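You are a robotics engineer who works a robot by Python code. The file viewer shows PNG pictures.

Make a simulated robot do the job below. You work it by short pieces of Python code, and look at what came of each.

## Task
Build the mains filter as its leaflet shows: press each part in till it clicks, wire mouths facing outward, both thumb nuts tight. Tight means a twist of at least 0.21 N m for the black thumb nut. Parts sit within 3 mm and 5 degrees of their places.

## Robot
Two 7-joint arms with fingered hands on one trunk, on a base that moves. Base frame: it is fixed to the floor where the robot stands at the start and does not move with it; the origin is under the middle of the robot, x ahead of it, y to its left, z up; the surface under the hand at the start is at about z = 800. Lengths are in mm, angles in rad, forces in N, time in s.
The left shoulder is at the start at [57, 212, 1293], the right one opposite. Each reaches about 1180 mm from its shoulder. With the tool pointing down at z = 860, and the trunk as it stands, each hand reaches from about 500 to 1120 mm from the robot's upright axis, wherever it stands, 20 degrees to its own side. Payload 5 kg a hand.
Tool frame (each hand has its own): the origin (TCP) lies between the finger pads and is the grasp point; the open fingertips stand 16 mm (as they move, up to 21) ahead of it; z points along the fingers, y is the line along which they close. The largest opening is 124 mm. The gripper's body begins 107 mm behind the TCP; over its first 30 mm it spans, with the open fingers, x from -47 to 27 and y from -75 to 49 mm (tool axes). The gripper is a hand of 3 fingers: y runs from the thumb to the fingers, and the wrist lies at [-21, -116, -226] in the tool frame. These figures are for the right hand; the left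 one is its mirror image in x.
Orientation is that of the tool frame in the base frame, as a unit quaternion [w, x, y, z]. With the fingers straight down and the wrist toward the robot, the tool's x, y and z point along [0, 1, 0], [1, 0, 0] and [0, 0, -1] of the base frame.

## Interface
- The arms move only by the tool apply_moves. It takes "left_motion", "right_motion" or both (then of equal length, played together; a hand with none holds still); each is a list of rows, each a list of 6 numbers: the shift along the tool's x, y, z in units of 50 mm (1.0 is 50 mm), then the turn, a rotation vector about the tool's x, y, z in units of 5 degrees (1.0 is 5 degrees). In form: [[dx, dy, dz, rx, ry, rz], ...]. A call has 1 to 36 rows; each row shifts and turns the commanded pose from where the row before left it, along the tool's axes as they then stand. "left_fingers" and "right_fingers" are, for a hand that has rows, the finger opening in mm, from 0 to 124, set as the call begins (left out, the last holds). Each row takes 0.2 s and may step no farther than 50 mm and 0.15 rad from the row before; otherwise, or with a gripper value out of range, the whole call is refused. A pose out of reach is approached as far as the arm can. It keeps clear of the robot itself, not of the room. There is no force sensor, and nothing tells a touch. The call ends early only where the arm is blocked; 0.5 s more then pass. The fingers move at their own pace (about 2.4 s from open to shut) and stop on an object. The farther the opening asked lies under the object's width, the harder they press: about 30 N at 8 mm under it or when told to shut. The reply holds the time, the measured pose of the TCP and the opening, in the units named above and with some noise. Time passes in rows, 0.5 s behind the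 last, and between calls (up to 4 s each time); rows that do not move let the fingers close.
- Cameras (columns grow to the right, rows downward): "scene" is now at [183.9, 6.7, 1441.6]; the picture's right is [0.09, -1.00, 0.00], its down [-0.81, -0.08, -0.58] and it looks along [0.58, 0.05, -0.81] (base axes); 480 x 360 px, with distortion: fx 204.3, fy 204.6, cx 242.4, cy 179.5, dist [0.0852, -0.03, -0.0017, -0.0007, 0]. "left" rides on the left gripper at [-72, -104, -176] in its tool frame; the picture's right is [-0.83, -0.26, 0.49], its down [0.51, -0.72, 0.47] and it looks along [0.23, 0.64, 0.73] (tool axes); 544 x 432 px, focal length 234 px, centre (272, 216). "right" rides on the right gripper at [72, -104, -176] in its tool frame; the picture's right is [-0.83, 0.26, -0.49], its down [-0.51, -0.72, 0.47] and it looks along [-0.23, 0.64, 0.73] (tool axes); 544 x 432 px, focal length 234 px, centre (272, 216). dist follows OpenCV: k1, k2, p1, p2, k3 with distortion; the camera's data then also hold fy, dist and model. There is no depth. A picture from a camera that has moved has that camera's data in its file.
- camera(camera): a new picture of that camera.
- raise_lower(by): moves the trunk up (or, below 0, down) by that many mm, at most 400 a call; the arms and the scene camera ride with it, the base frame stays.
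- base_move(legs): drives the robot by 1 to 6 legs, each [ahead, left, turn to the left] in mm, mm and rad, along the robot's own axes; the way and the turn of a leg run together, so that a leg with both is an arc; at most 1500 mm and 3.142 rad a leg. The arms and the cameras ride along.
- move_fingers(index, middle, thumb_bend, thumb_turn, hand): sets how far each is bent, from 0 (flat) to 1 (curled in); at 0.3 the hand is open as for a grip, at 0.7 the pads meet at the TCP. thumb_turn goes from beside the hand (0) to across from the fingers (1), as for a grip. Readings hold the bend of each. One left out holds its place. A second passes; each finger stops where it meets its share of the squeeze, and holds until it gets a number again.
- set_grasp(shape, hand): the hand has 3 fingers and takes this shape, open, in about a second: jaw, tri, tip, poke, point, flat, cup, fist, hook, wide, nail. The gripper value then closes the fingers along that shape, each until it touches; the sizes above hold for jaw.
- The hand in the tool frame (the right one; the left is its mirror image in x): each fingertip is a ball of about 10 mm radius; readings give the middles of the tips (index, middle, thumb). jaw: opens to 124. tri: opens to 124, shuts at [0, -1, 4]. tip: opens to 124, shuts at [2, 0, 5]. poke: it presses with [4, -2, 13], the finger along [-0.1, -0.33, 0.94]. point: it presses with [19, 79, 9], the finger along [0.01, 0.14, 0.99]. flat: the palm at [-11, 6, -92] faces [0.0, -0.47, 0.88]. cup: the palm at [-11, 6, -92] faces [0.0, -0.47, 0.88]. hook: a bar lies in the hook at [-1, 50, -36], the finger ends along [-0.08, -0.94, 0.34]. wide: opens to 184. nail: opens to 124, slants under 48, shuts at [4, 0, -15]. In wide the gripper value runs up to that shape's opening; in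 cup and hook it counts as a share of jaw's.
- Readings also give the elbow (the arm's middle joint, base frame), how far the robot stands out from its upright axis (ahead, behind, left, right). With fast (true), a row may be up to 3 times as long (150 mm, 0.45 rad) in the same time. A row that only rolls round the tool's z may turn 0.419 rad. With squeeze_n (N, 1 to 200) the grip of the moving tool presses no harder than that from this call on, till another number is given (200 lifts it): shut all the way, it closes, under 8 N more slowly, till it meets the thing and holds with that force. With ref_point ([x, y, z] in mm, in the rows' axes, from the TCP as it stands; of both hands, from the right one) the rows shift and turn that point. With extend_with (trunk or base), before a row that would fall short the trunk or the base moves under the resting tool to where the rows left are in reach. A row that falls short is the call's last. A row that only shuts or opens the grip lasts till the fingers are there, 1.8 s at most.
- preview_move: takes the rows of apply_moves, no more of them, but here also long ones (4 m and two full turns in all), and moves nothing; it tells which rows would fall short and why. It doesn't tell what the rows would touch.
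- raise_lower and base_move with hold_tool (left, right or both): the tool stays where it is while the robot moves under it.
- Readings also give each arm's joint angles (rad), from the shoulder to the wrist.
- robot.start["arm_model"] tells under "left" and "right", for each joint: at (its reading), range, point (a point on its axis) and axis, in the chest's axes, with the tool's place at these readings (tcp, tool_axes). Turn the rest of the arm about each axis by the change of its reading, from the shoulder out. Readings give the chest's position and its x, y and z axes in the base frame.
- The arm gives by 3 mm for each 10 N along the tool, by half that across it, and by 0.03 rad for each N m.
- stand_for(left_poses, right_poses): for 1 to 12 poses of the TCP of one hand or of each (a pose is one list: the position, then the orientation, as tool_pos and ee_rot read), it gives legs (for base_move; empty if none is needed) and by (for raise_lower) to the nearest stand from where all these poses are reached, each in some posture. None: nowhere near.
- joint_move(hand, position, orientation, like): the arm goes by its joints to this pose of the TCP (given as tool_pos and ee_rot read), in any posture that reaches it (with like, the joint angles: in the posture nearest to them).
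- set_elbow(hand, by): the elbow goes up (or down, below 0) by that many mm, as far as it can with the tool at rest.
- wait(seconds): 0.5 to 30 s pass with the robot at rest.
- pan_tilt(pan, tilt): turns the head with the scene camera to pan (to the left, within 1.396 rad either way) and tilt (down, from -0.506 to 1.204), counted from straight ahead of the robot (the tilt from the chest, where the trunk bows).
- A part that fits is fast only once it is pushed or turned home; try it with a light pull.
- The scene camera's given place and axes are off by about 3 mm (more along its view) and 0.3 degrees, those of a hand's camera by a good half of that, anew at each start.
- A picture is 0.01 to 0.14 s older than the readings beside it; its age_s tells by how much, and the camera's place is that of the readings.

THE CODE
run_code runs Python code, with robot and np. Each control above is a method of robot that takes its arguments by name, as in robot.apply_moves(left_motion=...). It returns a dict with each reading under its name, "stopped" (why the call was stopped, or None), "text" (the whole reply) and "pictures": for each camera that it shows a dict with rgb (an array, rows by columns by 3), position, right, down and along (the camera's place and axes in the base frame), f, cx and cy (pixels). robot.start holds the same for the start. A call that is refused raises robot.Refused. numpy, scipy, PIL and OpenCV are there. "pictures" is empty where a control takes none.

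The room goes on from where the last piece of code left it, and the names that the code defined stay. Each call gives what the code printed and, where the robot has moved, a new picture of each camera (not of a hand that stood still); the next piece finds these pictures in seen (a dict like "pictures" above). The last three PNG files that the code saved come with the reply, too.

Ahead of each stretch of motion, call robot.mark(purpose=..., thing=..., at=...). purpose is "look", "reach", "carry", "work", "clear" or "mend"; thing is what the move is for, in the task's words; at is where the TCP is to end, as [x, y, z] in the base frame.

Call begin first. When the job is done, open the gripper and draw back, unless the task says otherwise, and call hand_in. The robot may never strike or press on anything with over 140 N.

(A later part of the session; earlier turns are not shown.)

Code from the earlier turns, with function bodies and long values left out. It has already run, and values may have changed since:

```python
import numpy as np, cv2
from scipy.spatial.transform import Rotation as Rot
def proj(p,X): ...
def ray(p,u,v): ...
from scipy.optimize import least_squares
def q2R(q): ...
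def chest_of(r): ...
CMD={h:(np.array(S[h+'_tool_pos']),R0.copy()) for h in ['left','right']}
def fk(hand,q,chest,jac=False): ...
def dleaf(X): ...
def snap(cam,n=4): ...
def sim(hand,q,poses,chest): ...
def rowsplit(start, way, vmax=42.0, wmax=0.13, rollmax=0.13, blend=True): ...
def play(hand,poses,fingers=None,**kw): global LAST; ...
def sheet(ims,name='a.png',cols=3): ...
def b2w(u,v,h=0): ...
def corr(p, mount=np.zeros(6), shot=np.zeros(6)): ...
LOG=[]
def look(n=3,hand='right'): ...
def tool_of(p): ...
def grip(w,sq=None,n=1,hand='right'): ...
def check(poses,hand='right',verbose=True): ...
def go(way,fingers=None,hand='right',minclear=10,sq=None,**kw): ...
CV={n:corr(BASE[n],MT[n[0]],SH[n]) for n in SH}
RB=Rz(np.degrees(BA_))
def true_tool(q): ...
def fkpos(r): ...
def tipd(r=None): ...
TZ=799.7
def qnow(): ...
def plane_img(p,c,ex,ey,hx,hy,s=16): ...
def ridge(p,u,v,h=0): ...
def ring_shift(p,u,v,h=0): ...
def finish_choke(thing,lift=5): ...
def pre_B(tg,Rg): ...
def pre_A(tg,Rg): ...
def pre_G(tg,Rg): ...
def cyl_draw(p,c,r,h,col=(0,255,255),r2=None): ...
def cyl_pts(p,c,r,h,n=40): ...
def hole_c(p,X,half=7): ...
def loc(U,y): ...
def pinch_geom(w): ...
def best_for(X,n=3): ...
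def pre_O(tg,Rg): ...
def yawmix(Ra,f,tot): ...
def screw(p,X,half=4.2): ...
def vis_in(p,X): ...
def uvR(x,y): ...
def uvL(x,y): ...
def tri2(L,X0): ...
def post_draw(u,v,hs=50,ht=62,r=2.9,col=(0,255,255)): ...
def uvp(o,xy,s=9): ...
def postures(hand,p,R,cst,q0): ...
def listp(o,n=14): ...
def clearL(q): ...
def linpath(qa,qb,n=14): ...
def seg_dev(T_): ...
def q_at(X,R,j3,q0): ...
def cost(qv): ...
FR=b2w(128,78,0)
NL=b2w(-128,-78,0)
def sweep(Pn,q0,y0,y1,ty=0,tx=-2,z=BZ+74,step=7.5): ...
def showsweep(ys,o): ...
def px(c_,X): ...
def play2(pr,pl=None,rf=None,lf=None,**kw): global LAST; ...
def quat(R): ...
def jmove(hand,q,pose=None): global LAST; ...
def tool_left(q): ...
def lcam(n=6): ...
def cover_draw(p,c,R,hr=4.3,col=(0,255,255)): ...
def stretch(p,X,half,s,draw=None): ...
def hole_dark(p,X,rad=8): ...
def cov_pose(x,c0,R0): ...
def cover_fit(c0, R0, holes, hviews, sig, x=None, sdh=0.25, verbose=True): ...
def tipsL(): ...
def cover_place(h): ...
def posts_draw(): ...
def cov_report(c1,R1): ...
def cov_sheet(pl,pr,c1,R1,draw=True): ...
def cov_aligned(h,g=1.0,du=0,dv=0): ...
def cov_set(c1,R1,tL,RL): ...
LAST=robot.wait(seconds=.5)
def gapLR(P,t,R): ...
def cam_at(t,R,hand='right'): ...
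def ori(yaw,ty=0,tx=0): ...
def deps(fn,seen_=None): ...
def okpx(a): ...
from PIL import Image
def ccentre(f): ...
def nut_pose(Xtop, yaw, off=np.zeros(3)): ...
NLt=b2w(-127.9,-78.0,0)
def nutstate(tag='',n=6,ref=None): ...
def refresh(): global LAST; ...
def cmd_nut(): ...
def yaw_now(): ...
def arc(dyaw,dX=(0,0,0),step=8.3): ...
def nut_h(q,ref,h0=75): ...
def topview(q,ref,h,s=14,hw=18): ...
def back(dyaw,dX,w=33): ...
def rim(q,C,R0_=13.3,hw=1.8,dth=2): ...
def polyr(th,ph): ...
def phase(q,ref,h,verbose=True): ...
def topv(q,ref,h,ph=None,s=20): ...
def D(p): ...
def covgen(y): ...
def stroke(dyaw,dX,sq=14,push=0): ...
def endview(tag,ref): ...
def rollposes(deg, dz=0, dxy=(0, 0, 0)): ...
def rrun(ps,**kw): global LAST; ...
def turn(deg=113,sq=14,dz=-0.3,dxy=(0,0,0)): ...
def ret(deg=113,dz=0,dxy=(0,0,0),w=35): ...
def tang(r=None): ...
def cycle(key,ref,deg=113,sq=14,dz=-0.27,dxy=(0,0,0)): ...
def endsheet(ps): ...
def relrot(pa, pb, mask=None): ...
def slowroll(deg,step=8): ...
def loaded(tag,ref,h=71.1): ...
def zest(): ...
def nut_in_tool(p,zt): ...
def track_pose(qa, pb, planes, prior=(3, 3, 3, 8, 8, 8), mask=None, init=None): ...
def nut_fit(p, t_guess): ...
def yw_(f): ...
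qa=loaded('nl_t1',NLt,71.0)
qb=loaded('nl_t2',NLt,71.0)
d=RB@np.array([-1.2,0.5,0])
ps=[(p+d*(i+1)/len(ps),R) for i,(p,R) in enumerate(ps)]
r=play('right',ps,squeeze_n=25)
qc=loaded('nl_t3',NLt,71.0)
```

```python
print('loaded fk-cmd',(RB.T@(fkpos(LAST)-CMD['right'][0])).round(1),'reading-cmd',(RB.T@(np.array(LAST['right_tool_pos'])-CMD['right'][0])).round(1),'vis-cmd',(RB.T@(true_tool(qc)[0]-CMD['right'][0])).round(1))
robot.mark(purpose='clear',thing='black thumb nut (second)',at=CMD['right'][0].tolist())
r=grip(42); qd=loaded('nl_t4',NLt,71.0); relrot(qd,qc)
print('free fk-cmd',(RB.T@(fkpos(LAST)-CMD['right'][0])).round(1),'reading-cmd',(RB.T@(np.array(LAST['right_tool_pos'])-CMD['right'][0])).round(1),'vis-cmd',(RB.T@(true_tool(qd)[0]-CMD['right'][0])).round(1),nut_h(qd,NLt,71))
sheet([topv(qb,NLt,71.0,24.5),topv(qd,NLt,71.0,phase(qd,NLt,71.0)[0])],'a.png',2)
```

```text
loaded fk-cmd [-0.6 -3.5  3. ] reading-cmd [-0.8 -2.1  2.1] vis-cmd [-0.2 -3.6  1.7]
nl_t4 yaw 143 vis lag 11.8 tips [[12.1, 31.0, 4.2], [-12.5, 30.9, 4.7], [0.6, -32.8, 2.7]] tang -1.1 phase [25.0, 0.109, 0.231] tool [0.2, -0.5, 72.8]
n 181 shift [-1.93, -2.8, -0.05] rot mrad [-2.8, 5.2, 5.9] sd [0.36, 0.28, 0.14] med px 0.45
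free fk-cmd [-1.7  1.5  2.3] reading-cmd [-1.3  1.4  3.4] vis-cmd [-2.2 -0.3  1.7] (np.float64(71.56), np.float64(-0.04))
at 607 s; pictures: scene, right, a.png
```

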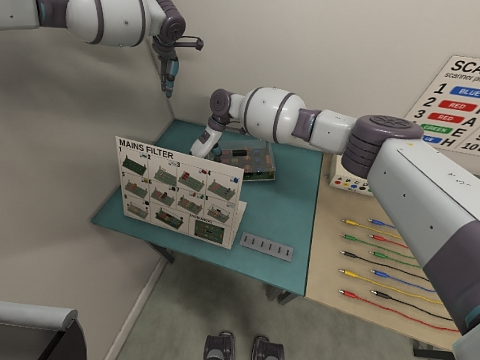

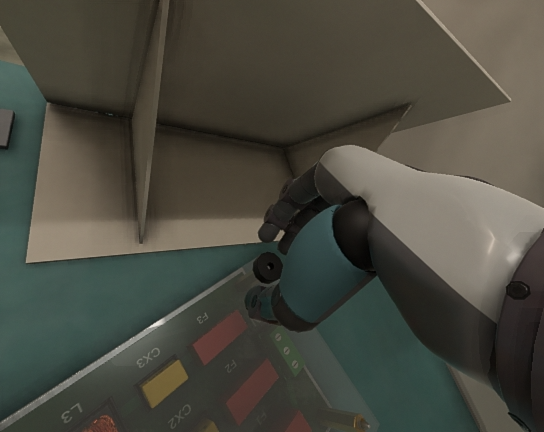

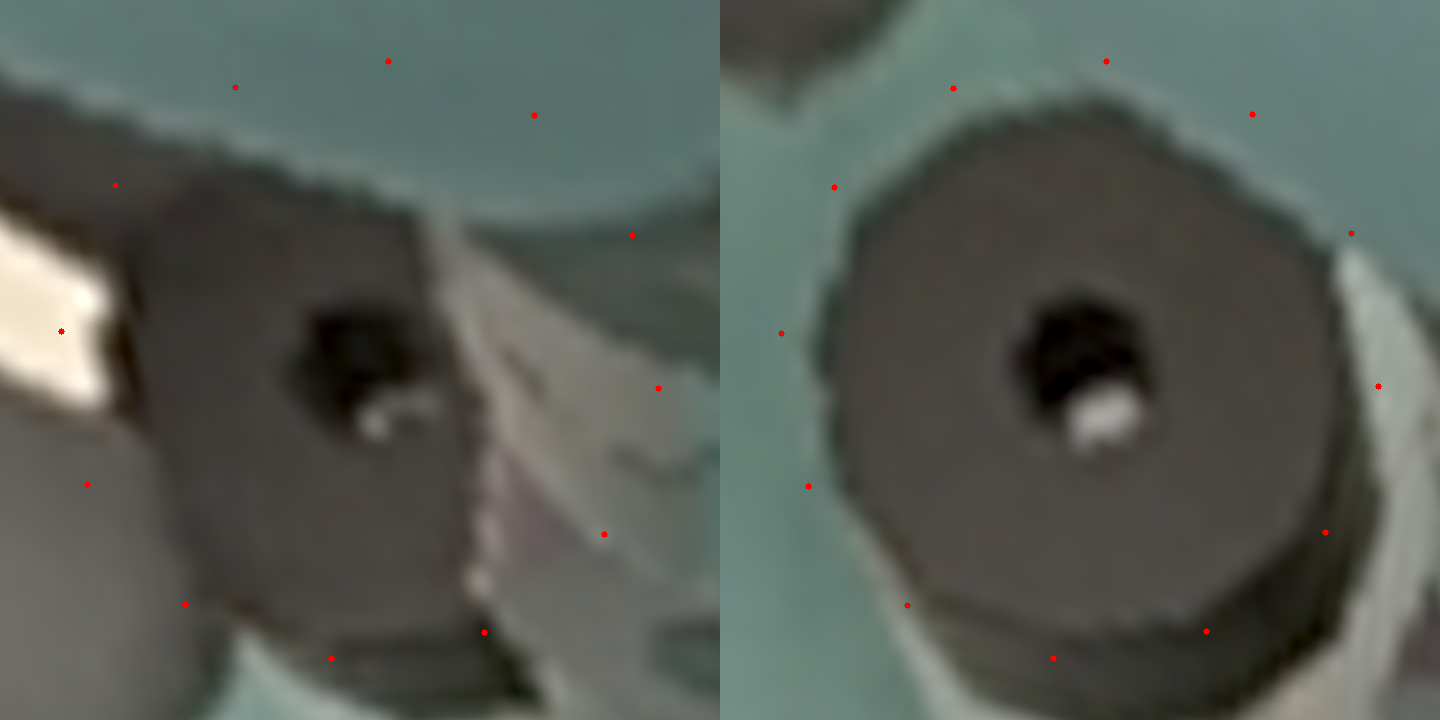

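```python
print('reading lag',Rot.from_matrix(q2R(LAST['right_ee_rot'])@CMD['right'][1].T).as_rotvec()*1e3,'fk lag',Rot.from_matrix(fk('right',qnow(),chest_of(LAST))[1]@CMD['right'][1].T).as_rotvec()*1e3)
robot.mark(purpose='work',thing='black thumb nut (second): tighten',at=CMD['right'][0].tolist())
t,R=CMD['right']; t1=t+RB@np.array([-0.2,0.5,-1.3])
r=play('right',[(t1,R),(t1,R)],fingers=0,squeeze_n=24)
if tipd()>43: r=grip(None)
qe=loaded('nl_t5',NLt,71.0)
r=play('right',slowroll(20,5)); qf=loaded('nl_t6',NLt,71.0)
print('reading lag',Rot.from_matrix(q2R(LAST['right_ee_rot'])@CMD['right'][1].T).as_rotvec()*1e3,'fk lag',Rot.from_matrix(fk('right',qnow(),chest_of(LAST))[1]@CMD['right'][1].T).as_rotvec()*1e3)
sheet([topv(qe,NLt,71.0,25),topv(qf,NLt,71.0,25)],'a.png',2)
```

```text
reading lag [ 4.5 -0.   4.1] fk lag [ 5.4 -0.5  3.6]
nl_t5 yaw 143 vis lag 13.5 tips [[13.5, 15.2, 5.1], [-13.2, 17.6, 5.2], [1.2, -20.5, 4.2]] tang -1.3 phase [23.5, 0.165, 0.223] tool [1.2, -0.1, 72.4]
nl_t6 yaw 123 vis lag 19.4 tips [[13.0, 14.8, 4.2], [-12.3, 18.5, 5.2], [-3.9, -20.0, 2.7]] tang 3.9 phase [24.0, 0.169, 0.22] tool [1.4, -1.8, 71.9]
reading lag [ 3.8  1.1 12.5] fk lag [ 1.2  0.9 11.8]
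at 610 s; pictures: scene, right, a.png
```

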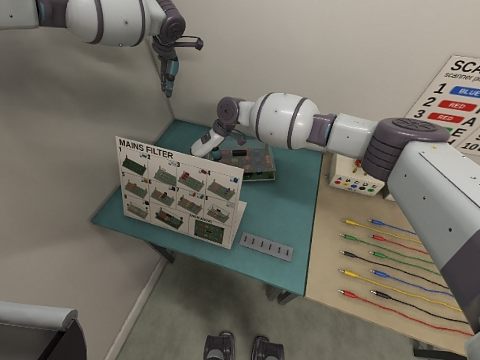

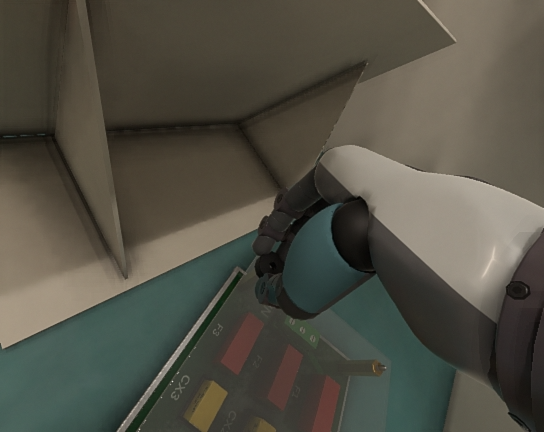

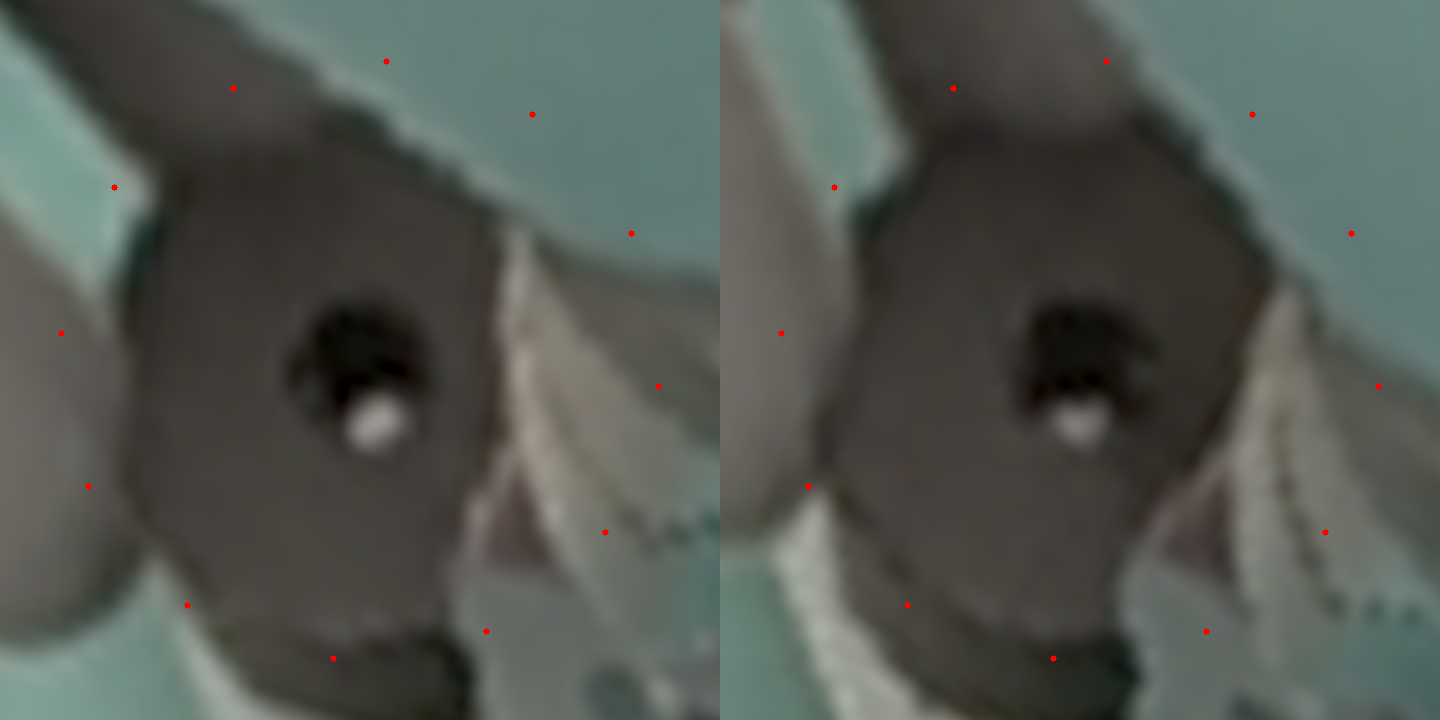

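```python
def lags(): return [round(float(Rot.from_matrix(R@CMD['right'][1].T).as_rotvec()[2]*1e3),1) for R in (q2R(LAST['right_ee_rot']),fk('right',qnow(),chest_of(LAST))[1])]
ps=slowroll(13,4.5); print(check(ps))
r=play('right',ps); qg2=loaded('nl_t7',NLt,71.0); print(lags(),r['right_finger_gap'])
sheet([topv(qf,NLt,71.0,25),topv(qg2,NLt,71.0,25)],'a.png',2)
```

```text
clear min 47 at row 2/3 sphere 13; joint margin 0.65; end q [1.43, 0.28, -1.61, 1.44, 1.66, -0.86, -0.7] elbow [ 673. -403. 1197.]
46.84414365098131
nl_t7 yaw 110 vis lag 7.6 tips [[13.1, 14.3, 4.5], [-12.3, 17.7, 4.7], [-6.2, -20.2, 2.3]] tang 6.3 phase [26.0, 0.143, 0.245] tool [0.8, 0.0, 71.4]
[12.8, 12.0] 15.1
at 611 s; pictures: scene, right, a.png
```

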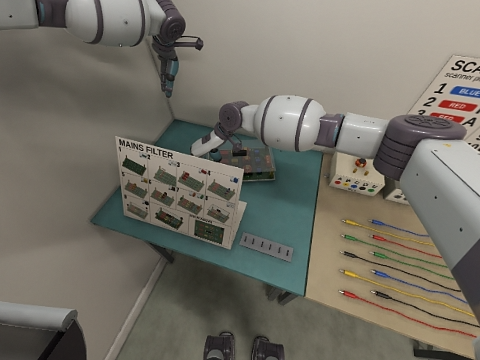

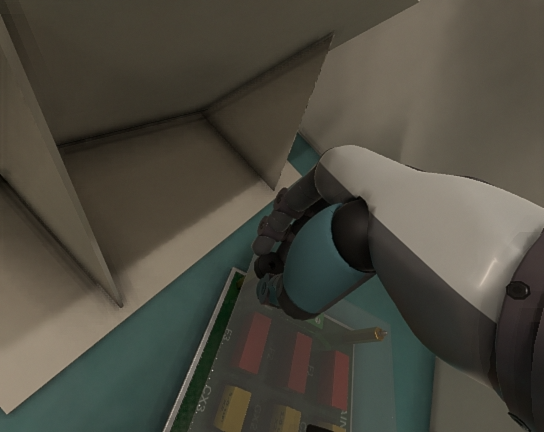

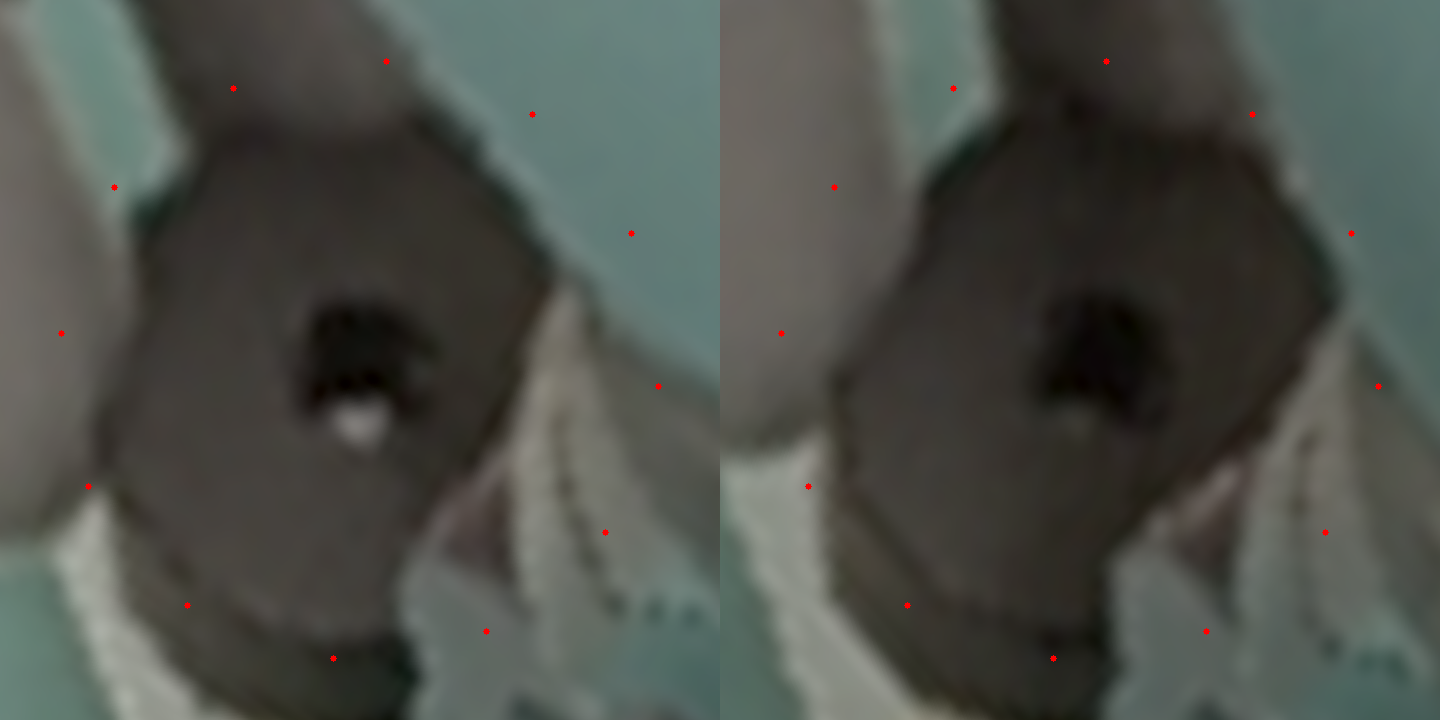

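```python
robot.mark(purpose='clear',thing='black thumb nut (second)',at=CMD['right'][0].tolist())
r=grip(42); qh3=loaded('nl_t8',NLt,71.0); print(lags()); relrot(qh3,qg2)
sheet([topv(qd,NLt,71.0,25),topv(qh3,NLt,71.0,25)],'a.png',2)
```

```text
nl_t8 yaw 110 vis lag 1.3 tips [[11.7, 29.5, 5.2], [-12.2, 30.8, 4.1], [2.8, -37.4, 3.7]] tang -3.3 phase [24.0, 0.124, 0.233] tool [-0.0, -0.1, 71.7]
[2.6, 2.0]
n 95 shift [-0.52, 0.09, 0.15] rot mrad [-3.1, -0.8, 6.0] sd [0.81, 0.83, 0.42] med px 1.08
at 613 s; pictures: scene, right, a.png
```

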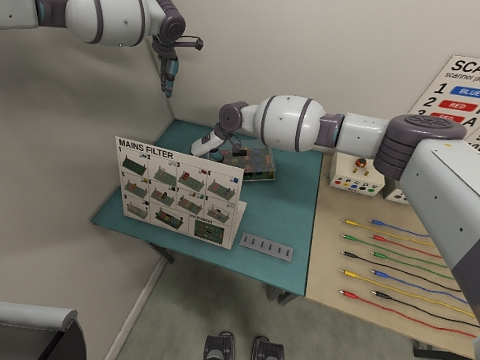

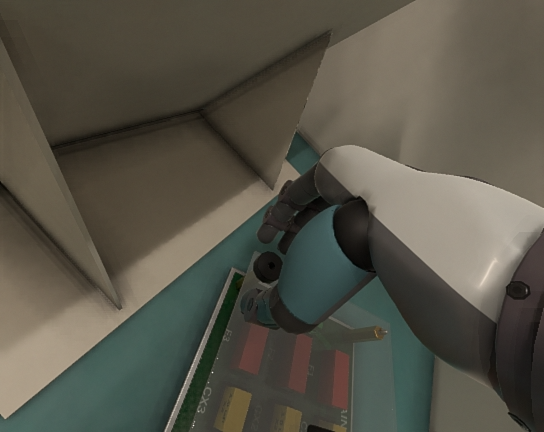

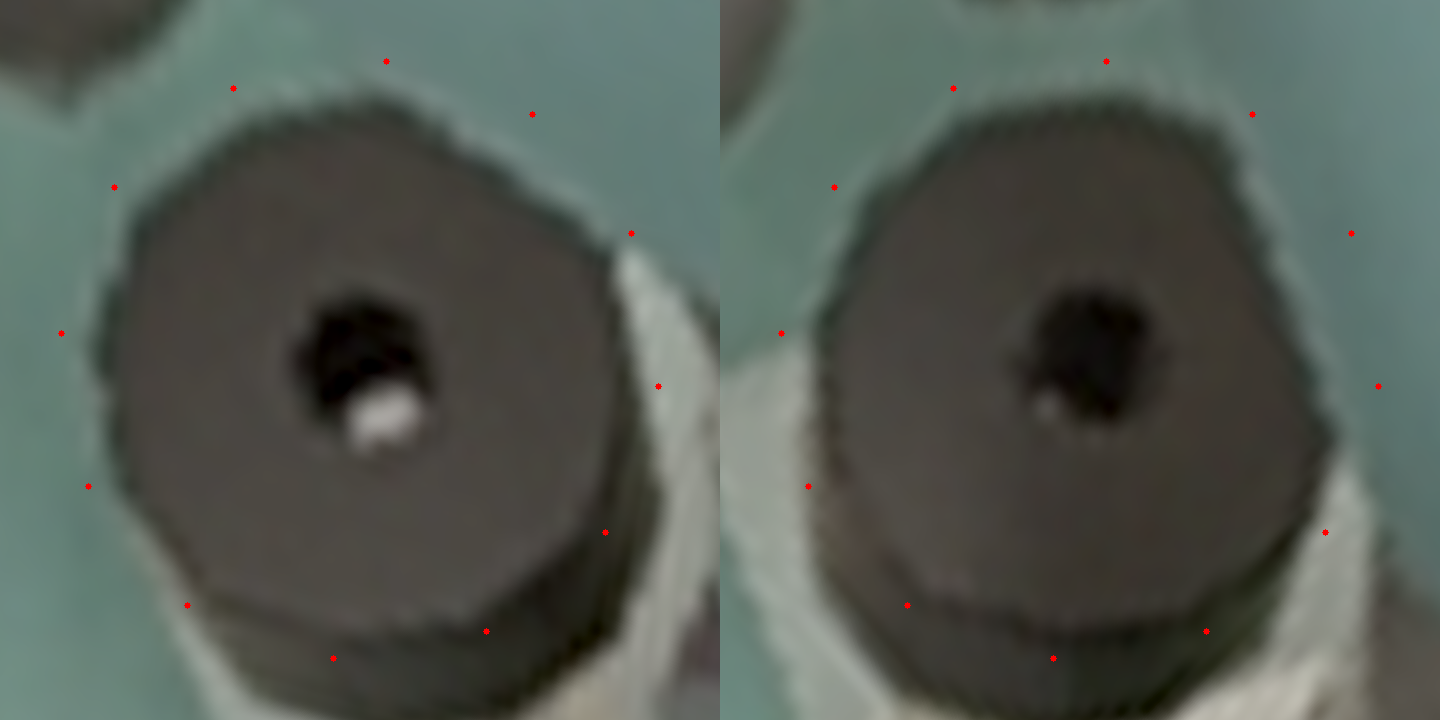

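```python
def relrot2(qa,pb,show_=None):
    ga=cv2.cvtColor(np.asarray(qa['rgb'],np.uint8),cv2.COLOR_RGB2GRAY); gb=cv2.cvtColor(np.asarray(pb['rgb'],np.uint8),cv2.COLOR_RGB2GRAY)
    M=np.full(ga.shape,255,np.uint8); cv2.fillPoly(M,[np.array([(236,200),(265,172),(312,138),(360,136),(440,166),(544,190),(544,432),(505,432),(385,300),(330,340),(280,342),(236,326)])],0)
    P0=cv2.goodFeaturesToTrack(ga,400,0.004,5,mask=M); P1,st,_=cv2.calcOpticalFlowPyrLK(ga,gb,P0,None,winSize=(15,15),maxLevel=2,criteria=(3,50,1e-3))
    P0=P0[st[:,0]==1,0]; P1=P1[st[:,0]==1,0]
    gx=cv2.Sobel(cv2.GaussianBlur(ga.astype(np.float32),(0,0),1),cv2.CV_32F,1,0)/8; gy=cv2.Sobel(cv2.GaussianBlur(ga.astype(np.float32),(0,0),1),cv2.CV_32F,0,1)/8
    X=[];W=[];T=[]; o=qa['position']
    for (u,v),p1 in zip(P0,P1):
        d=ray(qa,u,v); d=d/np.linalg.norm(d); ss=np.arange(30,900,2.); Q=o+ss[:,None]*d; B=(Q-b2w(0,0,0))@RB
        hit=(Q[:,2]<TZ+1)|(Q[:,1]>478)|(Q[:,0]>1035)|((np.abs(B[:,0])<140)&(np.abs(B[:,1])<90)&(B[:,2]<12)); lf=dleaf(Q)<3
        if not hit.any(): continue
        i=hit.argmax()
        if lf[:max(i-6,0)].any(): continue
        iu,iv=int(round(u)),int(round(v)); a=gx[max(iv-7,0):iv+8,max(iu-7,0):iu+8].ravel(); b=gy[max(iv-7,0):iv+8,max(iu-7,0):iu+8].ravel(); w,V=np.linalg.eigh([[a@a,a@b],[a@b,b@b]])
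        w=np.where(w>.2*w[1],1,0)*np.minimum(np.sqrt(w)/40,1); X.append(Q[i]); W.append((V*w).T); T.append(p1)
    X,W,T=map(np.array,(X,W,T))
    f=least_squares(lambda s:np.r_[(np.einsum('nij,nj->ni',W,proj(corr(qa,np.zeros(6),s),X)-T)/.12).ravel(),s/np.array([3,3,3,30,30,30])],np.zeros(6),loss='cauchy')
    sd=np.sqrt(np.diag(np.linalg.inv(f.jac.T@f.jac))); rr=np.abs(f.fun[:-6]); print('n',len(X),'shift',f.x[:3].round(2).tolist(),'rot',f.x[3:].round(1).tolist(),'sd',sd[3:].round(2).tolist(),'med px',(np.median(rr[rr>0])*.12).round(2))
relrot2(CV['nl_t8'],CV['nl_t7']); relrot2(CV['nl_t4'],CV['nl_t3']); relrot2(CV['fr_t3'],CV['fr_t2'])
for k in ('fr_t1','fr_t2','fr_t3','nl_t1','nl_t2','nl_t3','nl_t4','nl_t5','nl_t6','nl_t7','nl_t8'):
    p_=[a for a in LOG if a['rgb'] is CV[k]['rgb']][0]; t_,R_=tool_of(p_); print(k,'camera-data lag',(Rot.from_matrix(R_@p_['cmd'][1].T).as_rotvec()*1e3).round(1).tolist())
```

```text
n 144 shift [-0.33, -0.86, 0.05] rot [-1.3, -1.5, 11.8] sd [0.75, 0.55, 0.25] med px 0.21
n 232 shift [-2.16, -2.77, -0.14] rot [-4.5, 3.0, 6.1] sd [0.68, 0.46, 0.13] med px 0.09
n 375 shift [-0.22, -0.23, -0.19] rot [2.0, 0.8, 13.4] sd [0.17, 0.48, 0.13] med px 0.1
fr_t1 camera-data lag [6.8, -4.7, 9.5]
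fr_t2 camera-data lag [6.2, -4.2, 16.7]
fr_t3 camera-data lag [5.8, -4.4, 3.7]
nl_t1 camera-data lag [-4.2, 3.4, 10.4]
nl_t2 camera-data lag [-5.9, 5.3, 7.5]
nl_t3 camera-data lag [2.5, 4.9, 9.3]
nl_t4 camera-data lag [4.1, 3.8, 3.7]
nl_t5 camera-data lag [3.7, 3.2, 2.5]
nl_t6 camera-data lag [4.2, 3.2, 12.1]
nl_t7 camera-data lag [-1.5, 7.6, 11.9]
nl_t8 camera-data lag [0.2, 5.6, 0.8]
at 613 s; pictures: none, as the robot has not moved
```

```python
p0,Rc=CMD['right']; cst=chest_of(LAST)
for tgt,yw in (((840,-150,1000),110),((870,-170,1000),105),((800,-150,1000),110)):
    tgt=np.array(tgt,float); way=[(p0+[0,0,32],Rc),(p0+[35,-50,70],Rc),(tgt,ori(yw))]
    ps=rowsplit(CMD['right'],way); o=sim('right',qnow(),ps,cst); c=cam_at(tgt,ori(yw))
    print(tgt,len(ps),round(min(a[0][0] for a in o)),round(min(a[1] for a in o),2),o[-1][2].round(2).tolist(),[px(c,X) for X in (NL+[0,0,70],FR+[0,0,70],b2w(0,0,20),b2w(128,-78,50))])
tgt=np.array([840,-150,1000.]); way=[(p0+[0,0,32],Rc),(p0+[35,-50,70],Rc),(tgt,ori(110))]
robot.mark(purpose='clear',thing='finished mains filter',at=tgt.tolist())
r=go(way,minclear=20)
```

```text
[ 840. -150. 1000.] 10 47 0.69 [1.52, 0.74, -1.47, 1.55, 1.93, -1.12, -1.04] [[274, 155, 499], [318, 307, 391], [278, 231, 459], [224, 266, 349]]
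[ 870. -170. 1000.] 10 47 0.69 [1.52, 0.75, -1.46, 1.5, 1.93, -1.11, -1.03] [[257, 135, 516], [308, 276, 394], [266, 210, 469], [214, 243, 357]]
[ 800. -150. 1000.] 9 47 0.69 [1.51, 0.78, -1.48, 1.68, 1.9, -1.08, -0.97] [[287, 169, 493], [336, 326, 408], [292, 246, 463], [243, 286, 352]]
clear min 47 at row 0/10 sphere 13; joint margin 0.69; end q [1.52, 0.74, -1.47, 1.55, 1.93, -1.12, -1.04] elbow [ 641. -609. 1265.]
t=615.3 stopped=None
 right pos [843.3, -148.8, 1001.5] gap 40.5 shape tri tips [[13.3, 30.3, 5.2], [-12.2, 30.8, 4.1], [-0.4, -32.5, 4.8]]
   q [1.515, 0.73, -1.464, 1.543, 1.934, -1.126, -1.051] elbow [644.0, -608.7, 1265.2]
   err ([3.3, 1.2, 1.5], [0.07, 0.25, 0.28]) clear 76 chest [157.4, -193.6, 1364.0]
at 615 s; pictures: scene, right
```

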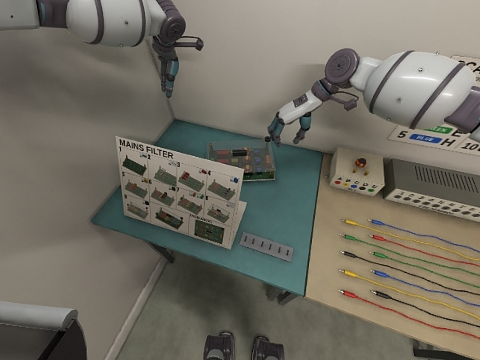

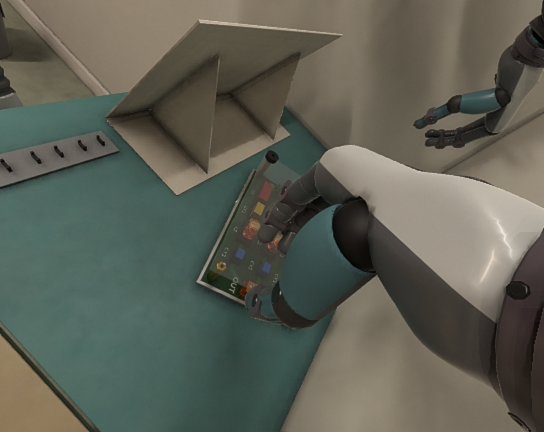

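```python
ps_=snap('scene',8); pr_=look(6)
a=np.asarray(ps_['rgb'],np.uint8); Image.fromarray(a[110:270,100:320]).resize((1320,960),Image.BICUBIC).save('a.png')
def top(q):
    im=plane_img(q,b2w(0,0,10),RB[:,0],RB[:,1],165,115,2.6); return (np.clip(im/170,0,1)**.9*255).astype(np.uint8)
sheet([top(CV['nl_14']),top(CV['fr_16'])],'b.png',2)
```

```text
at 615 s; pictures: a.png, b.png
```

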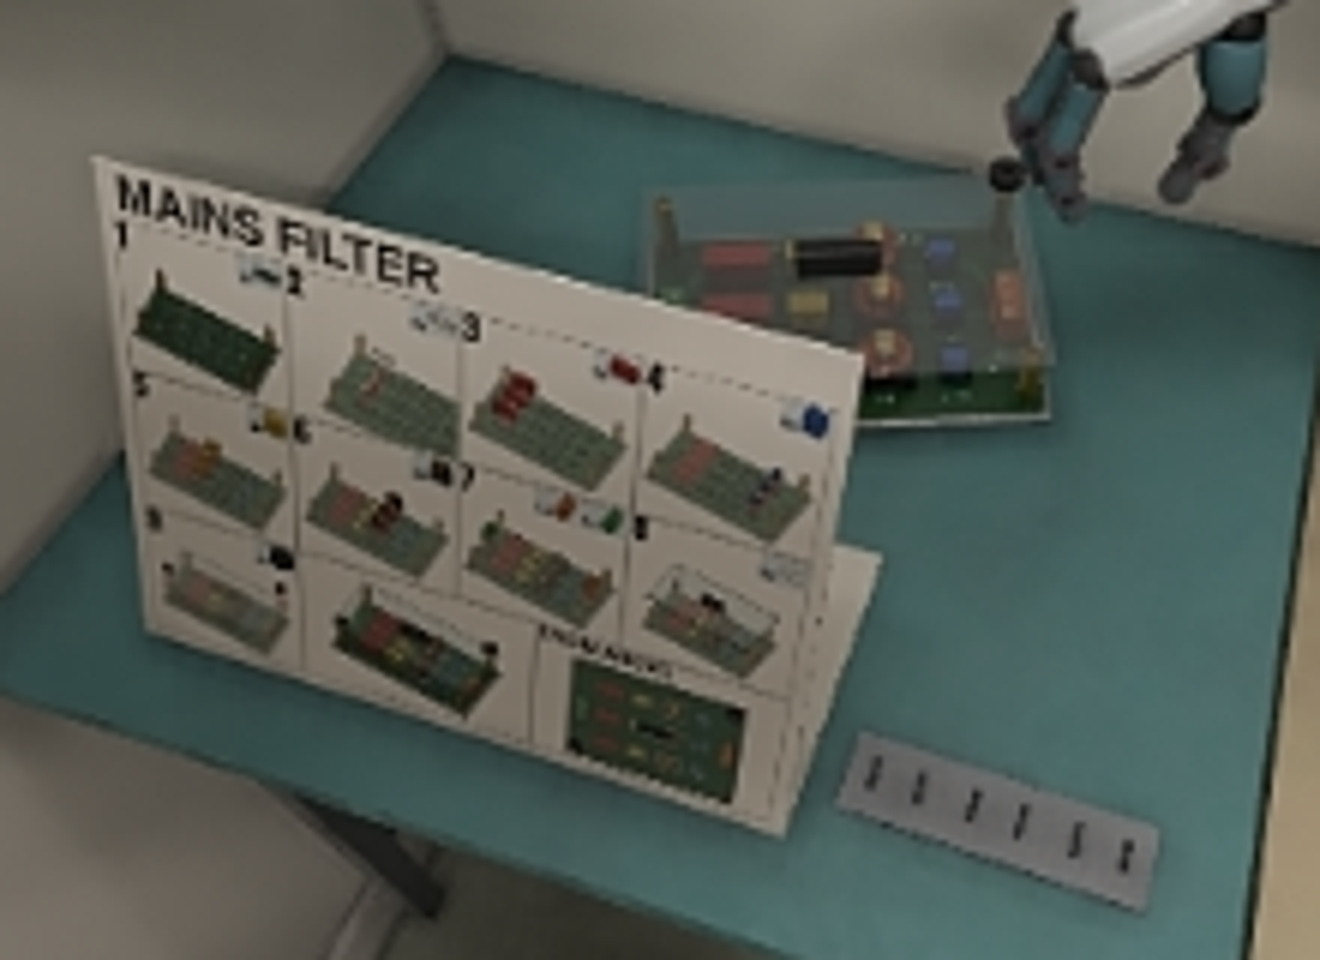

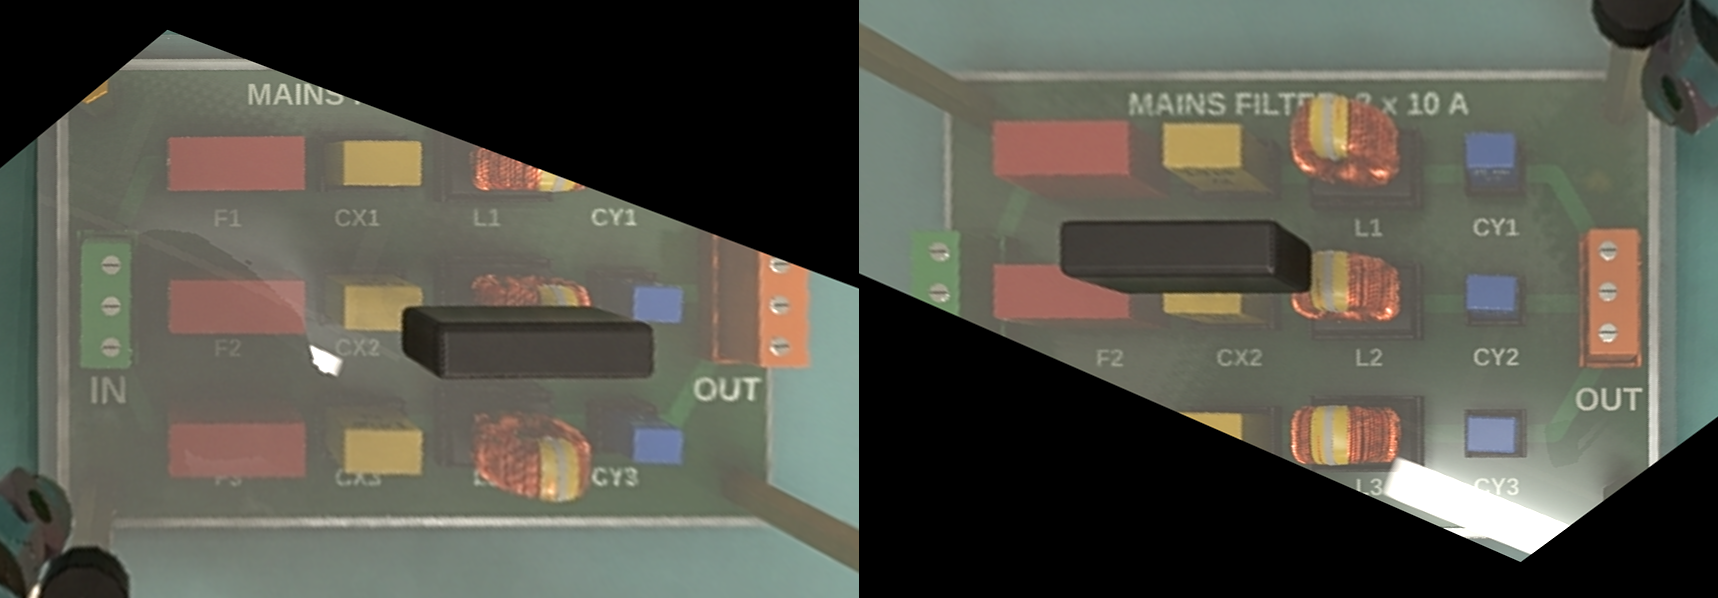

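Request:
hand_in()

```text
Handed in.
```

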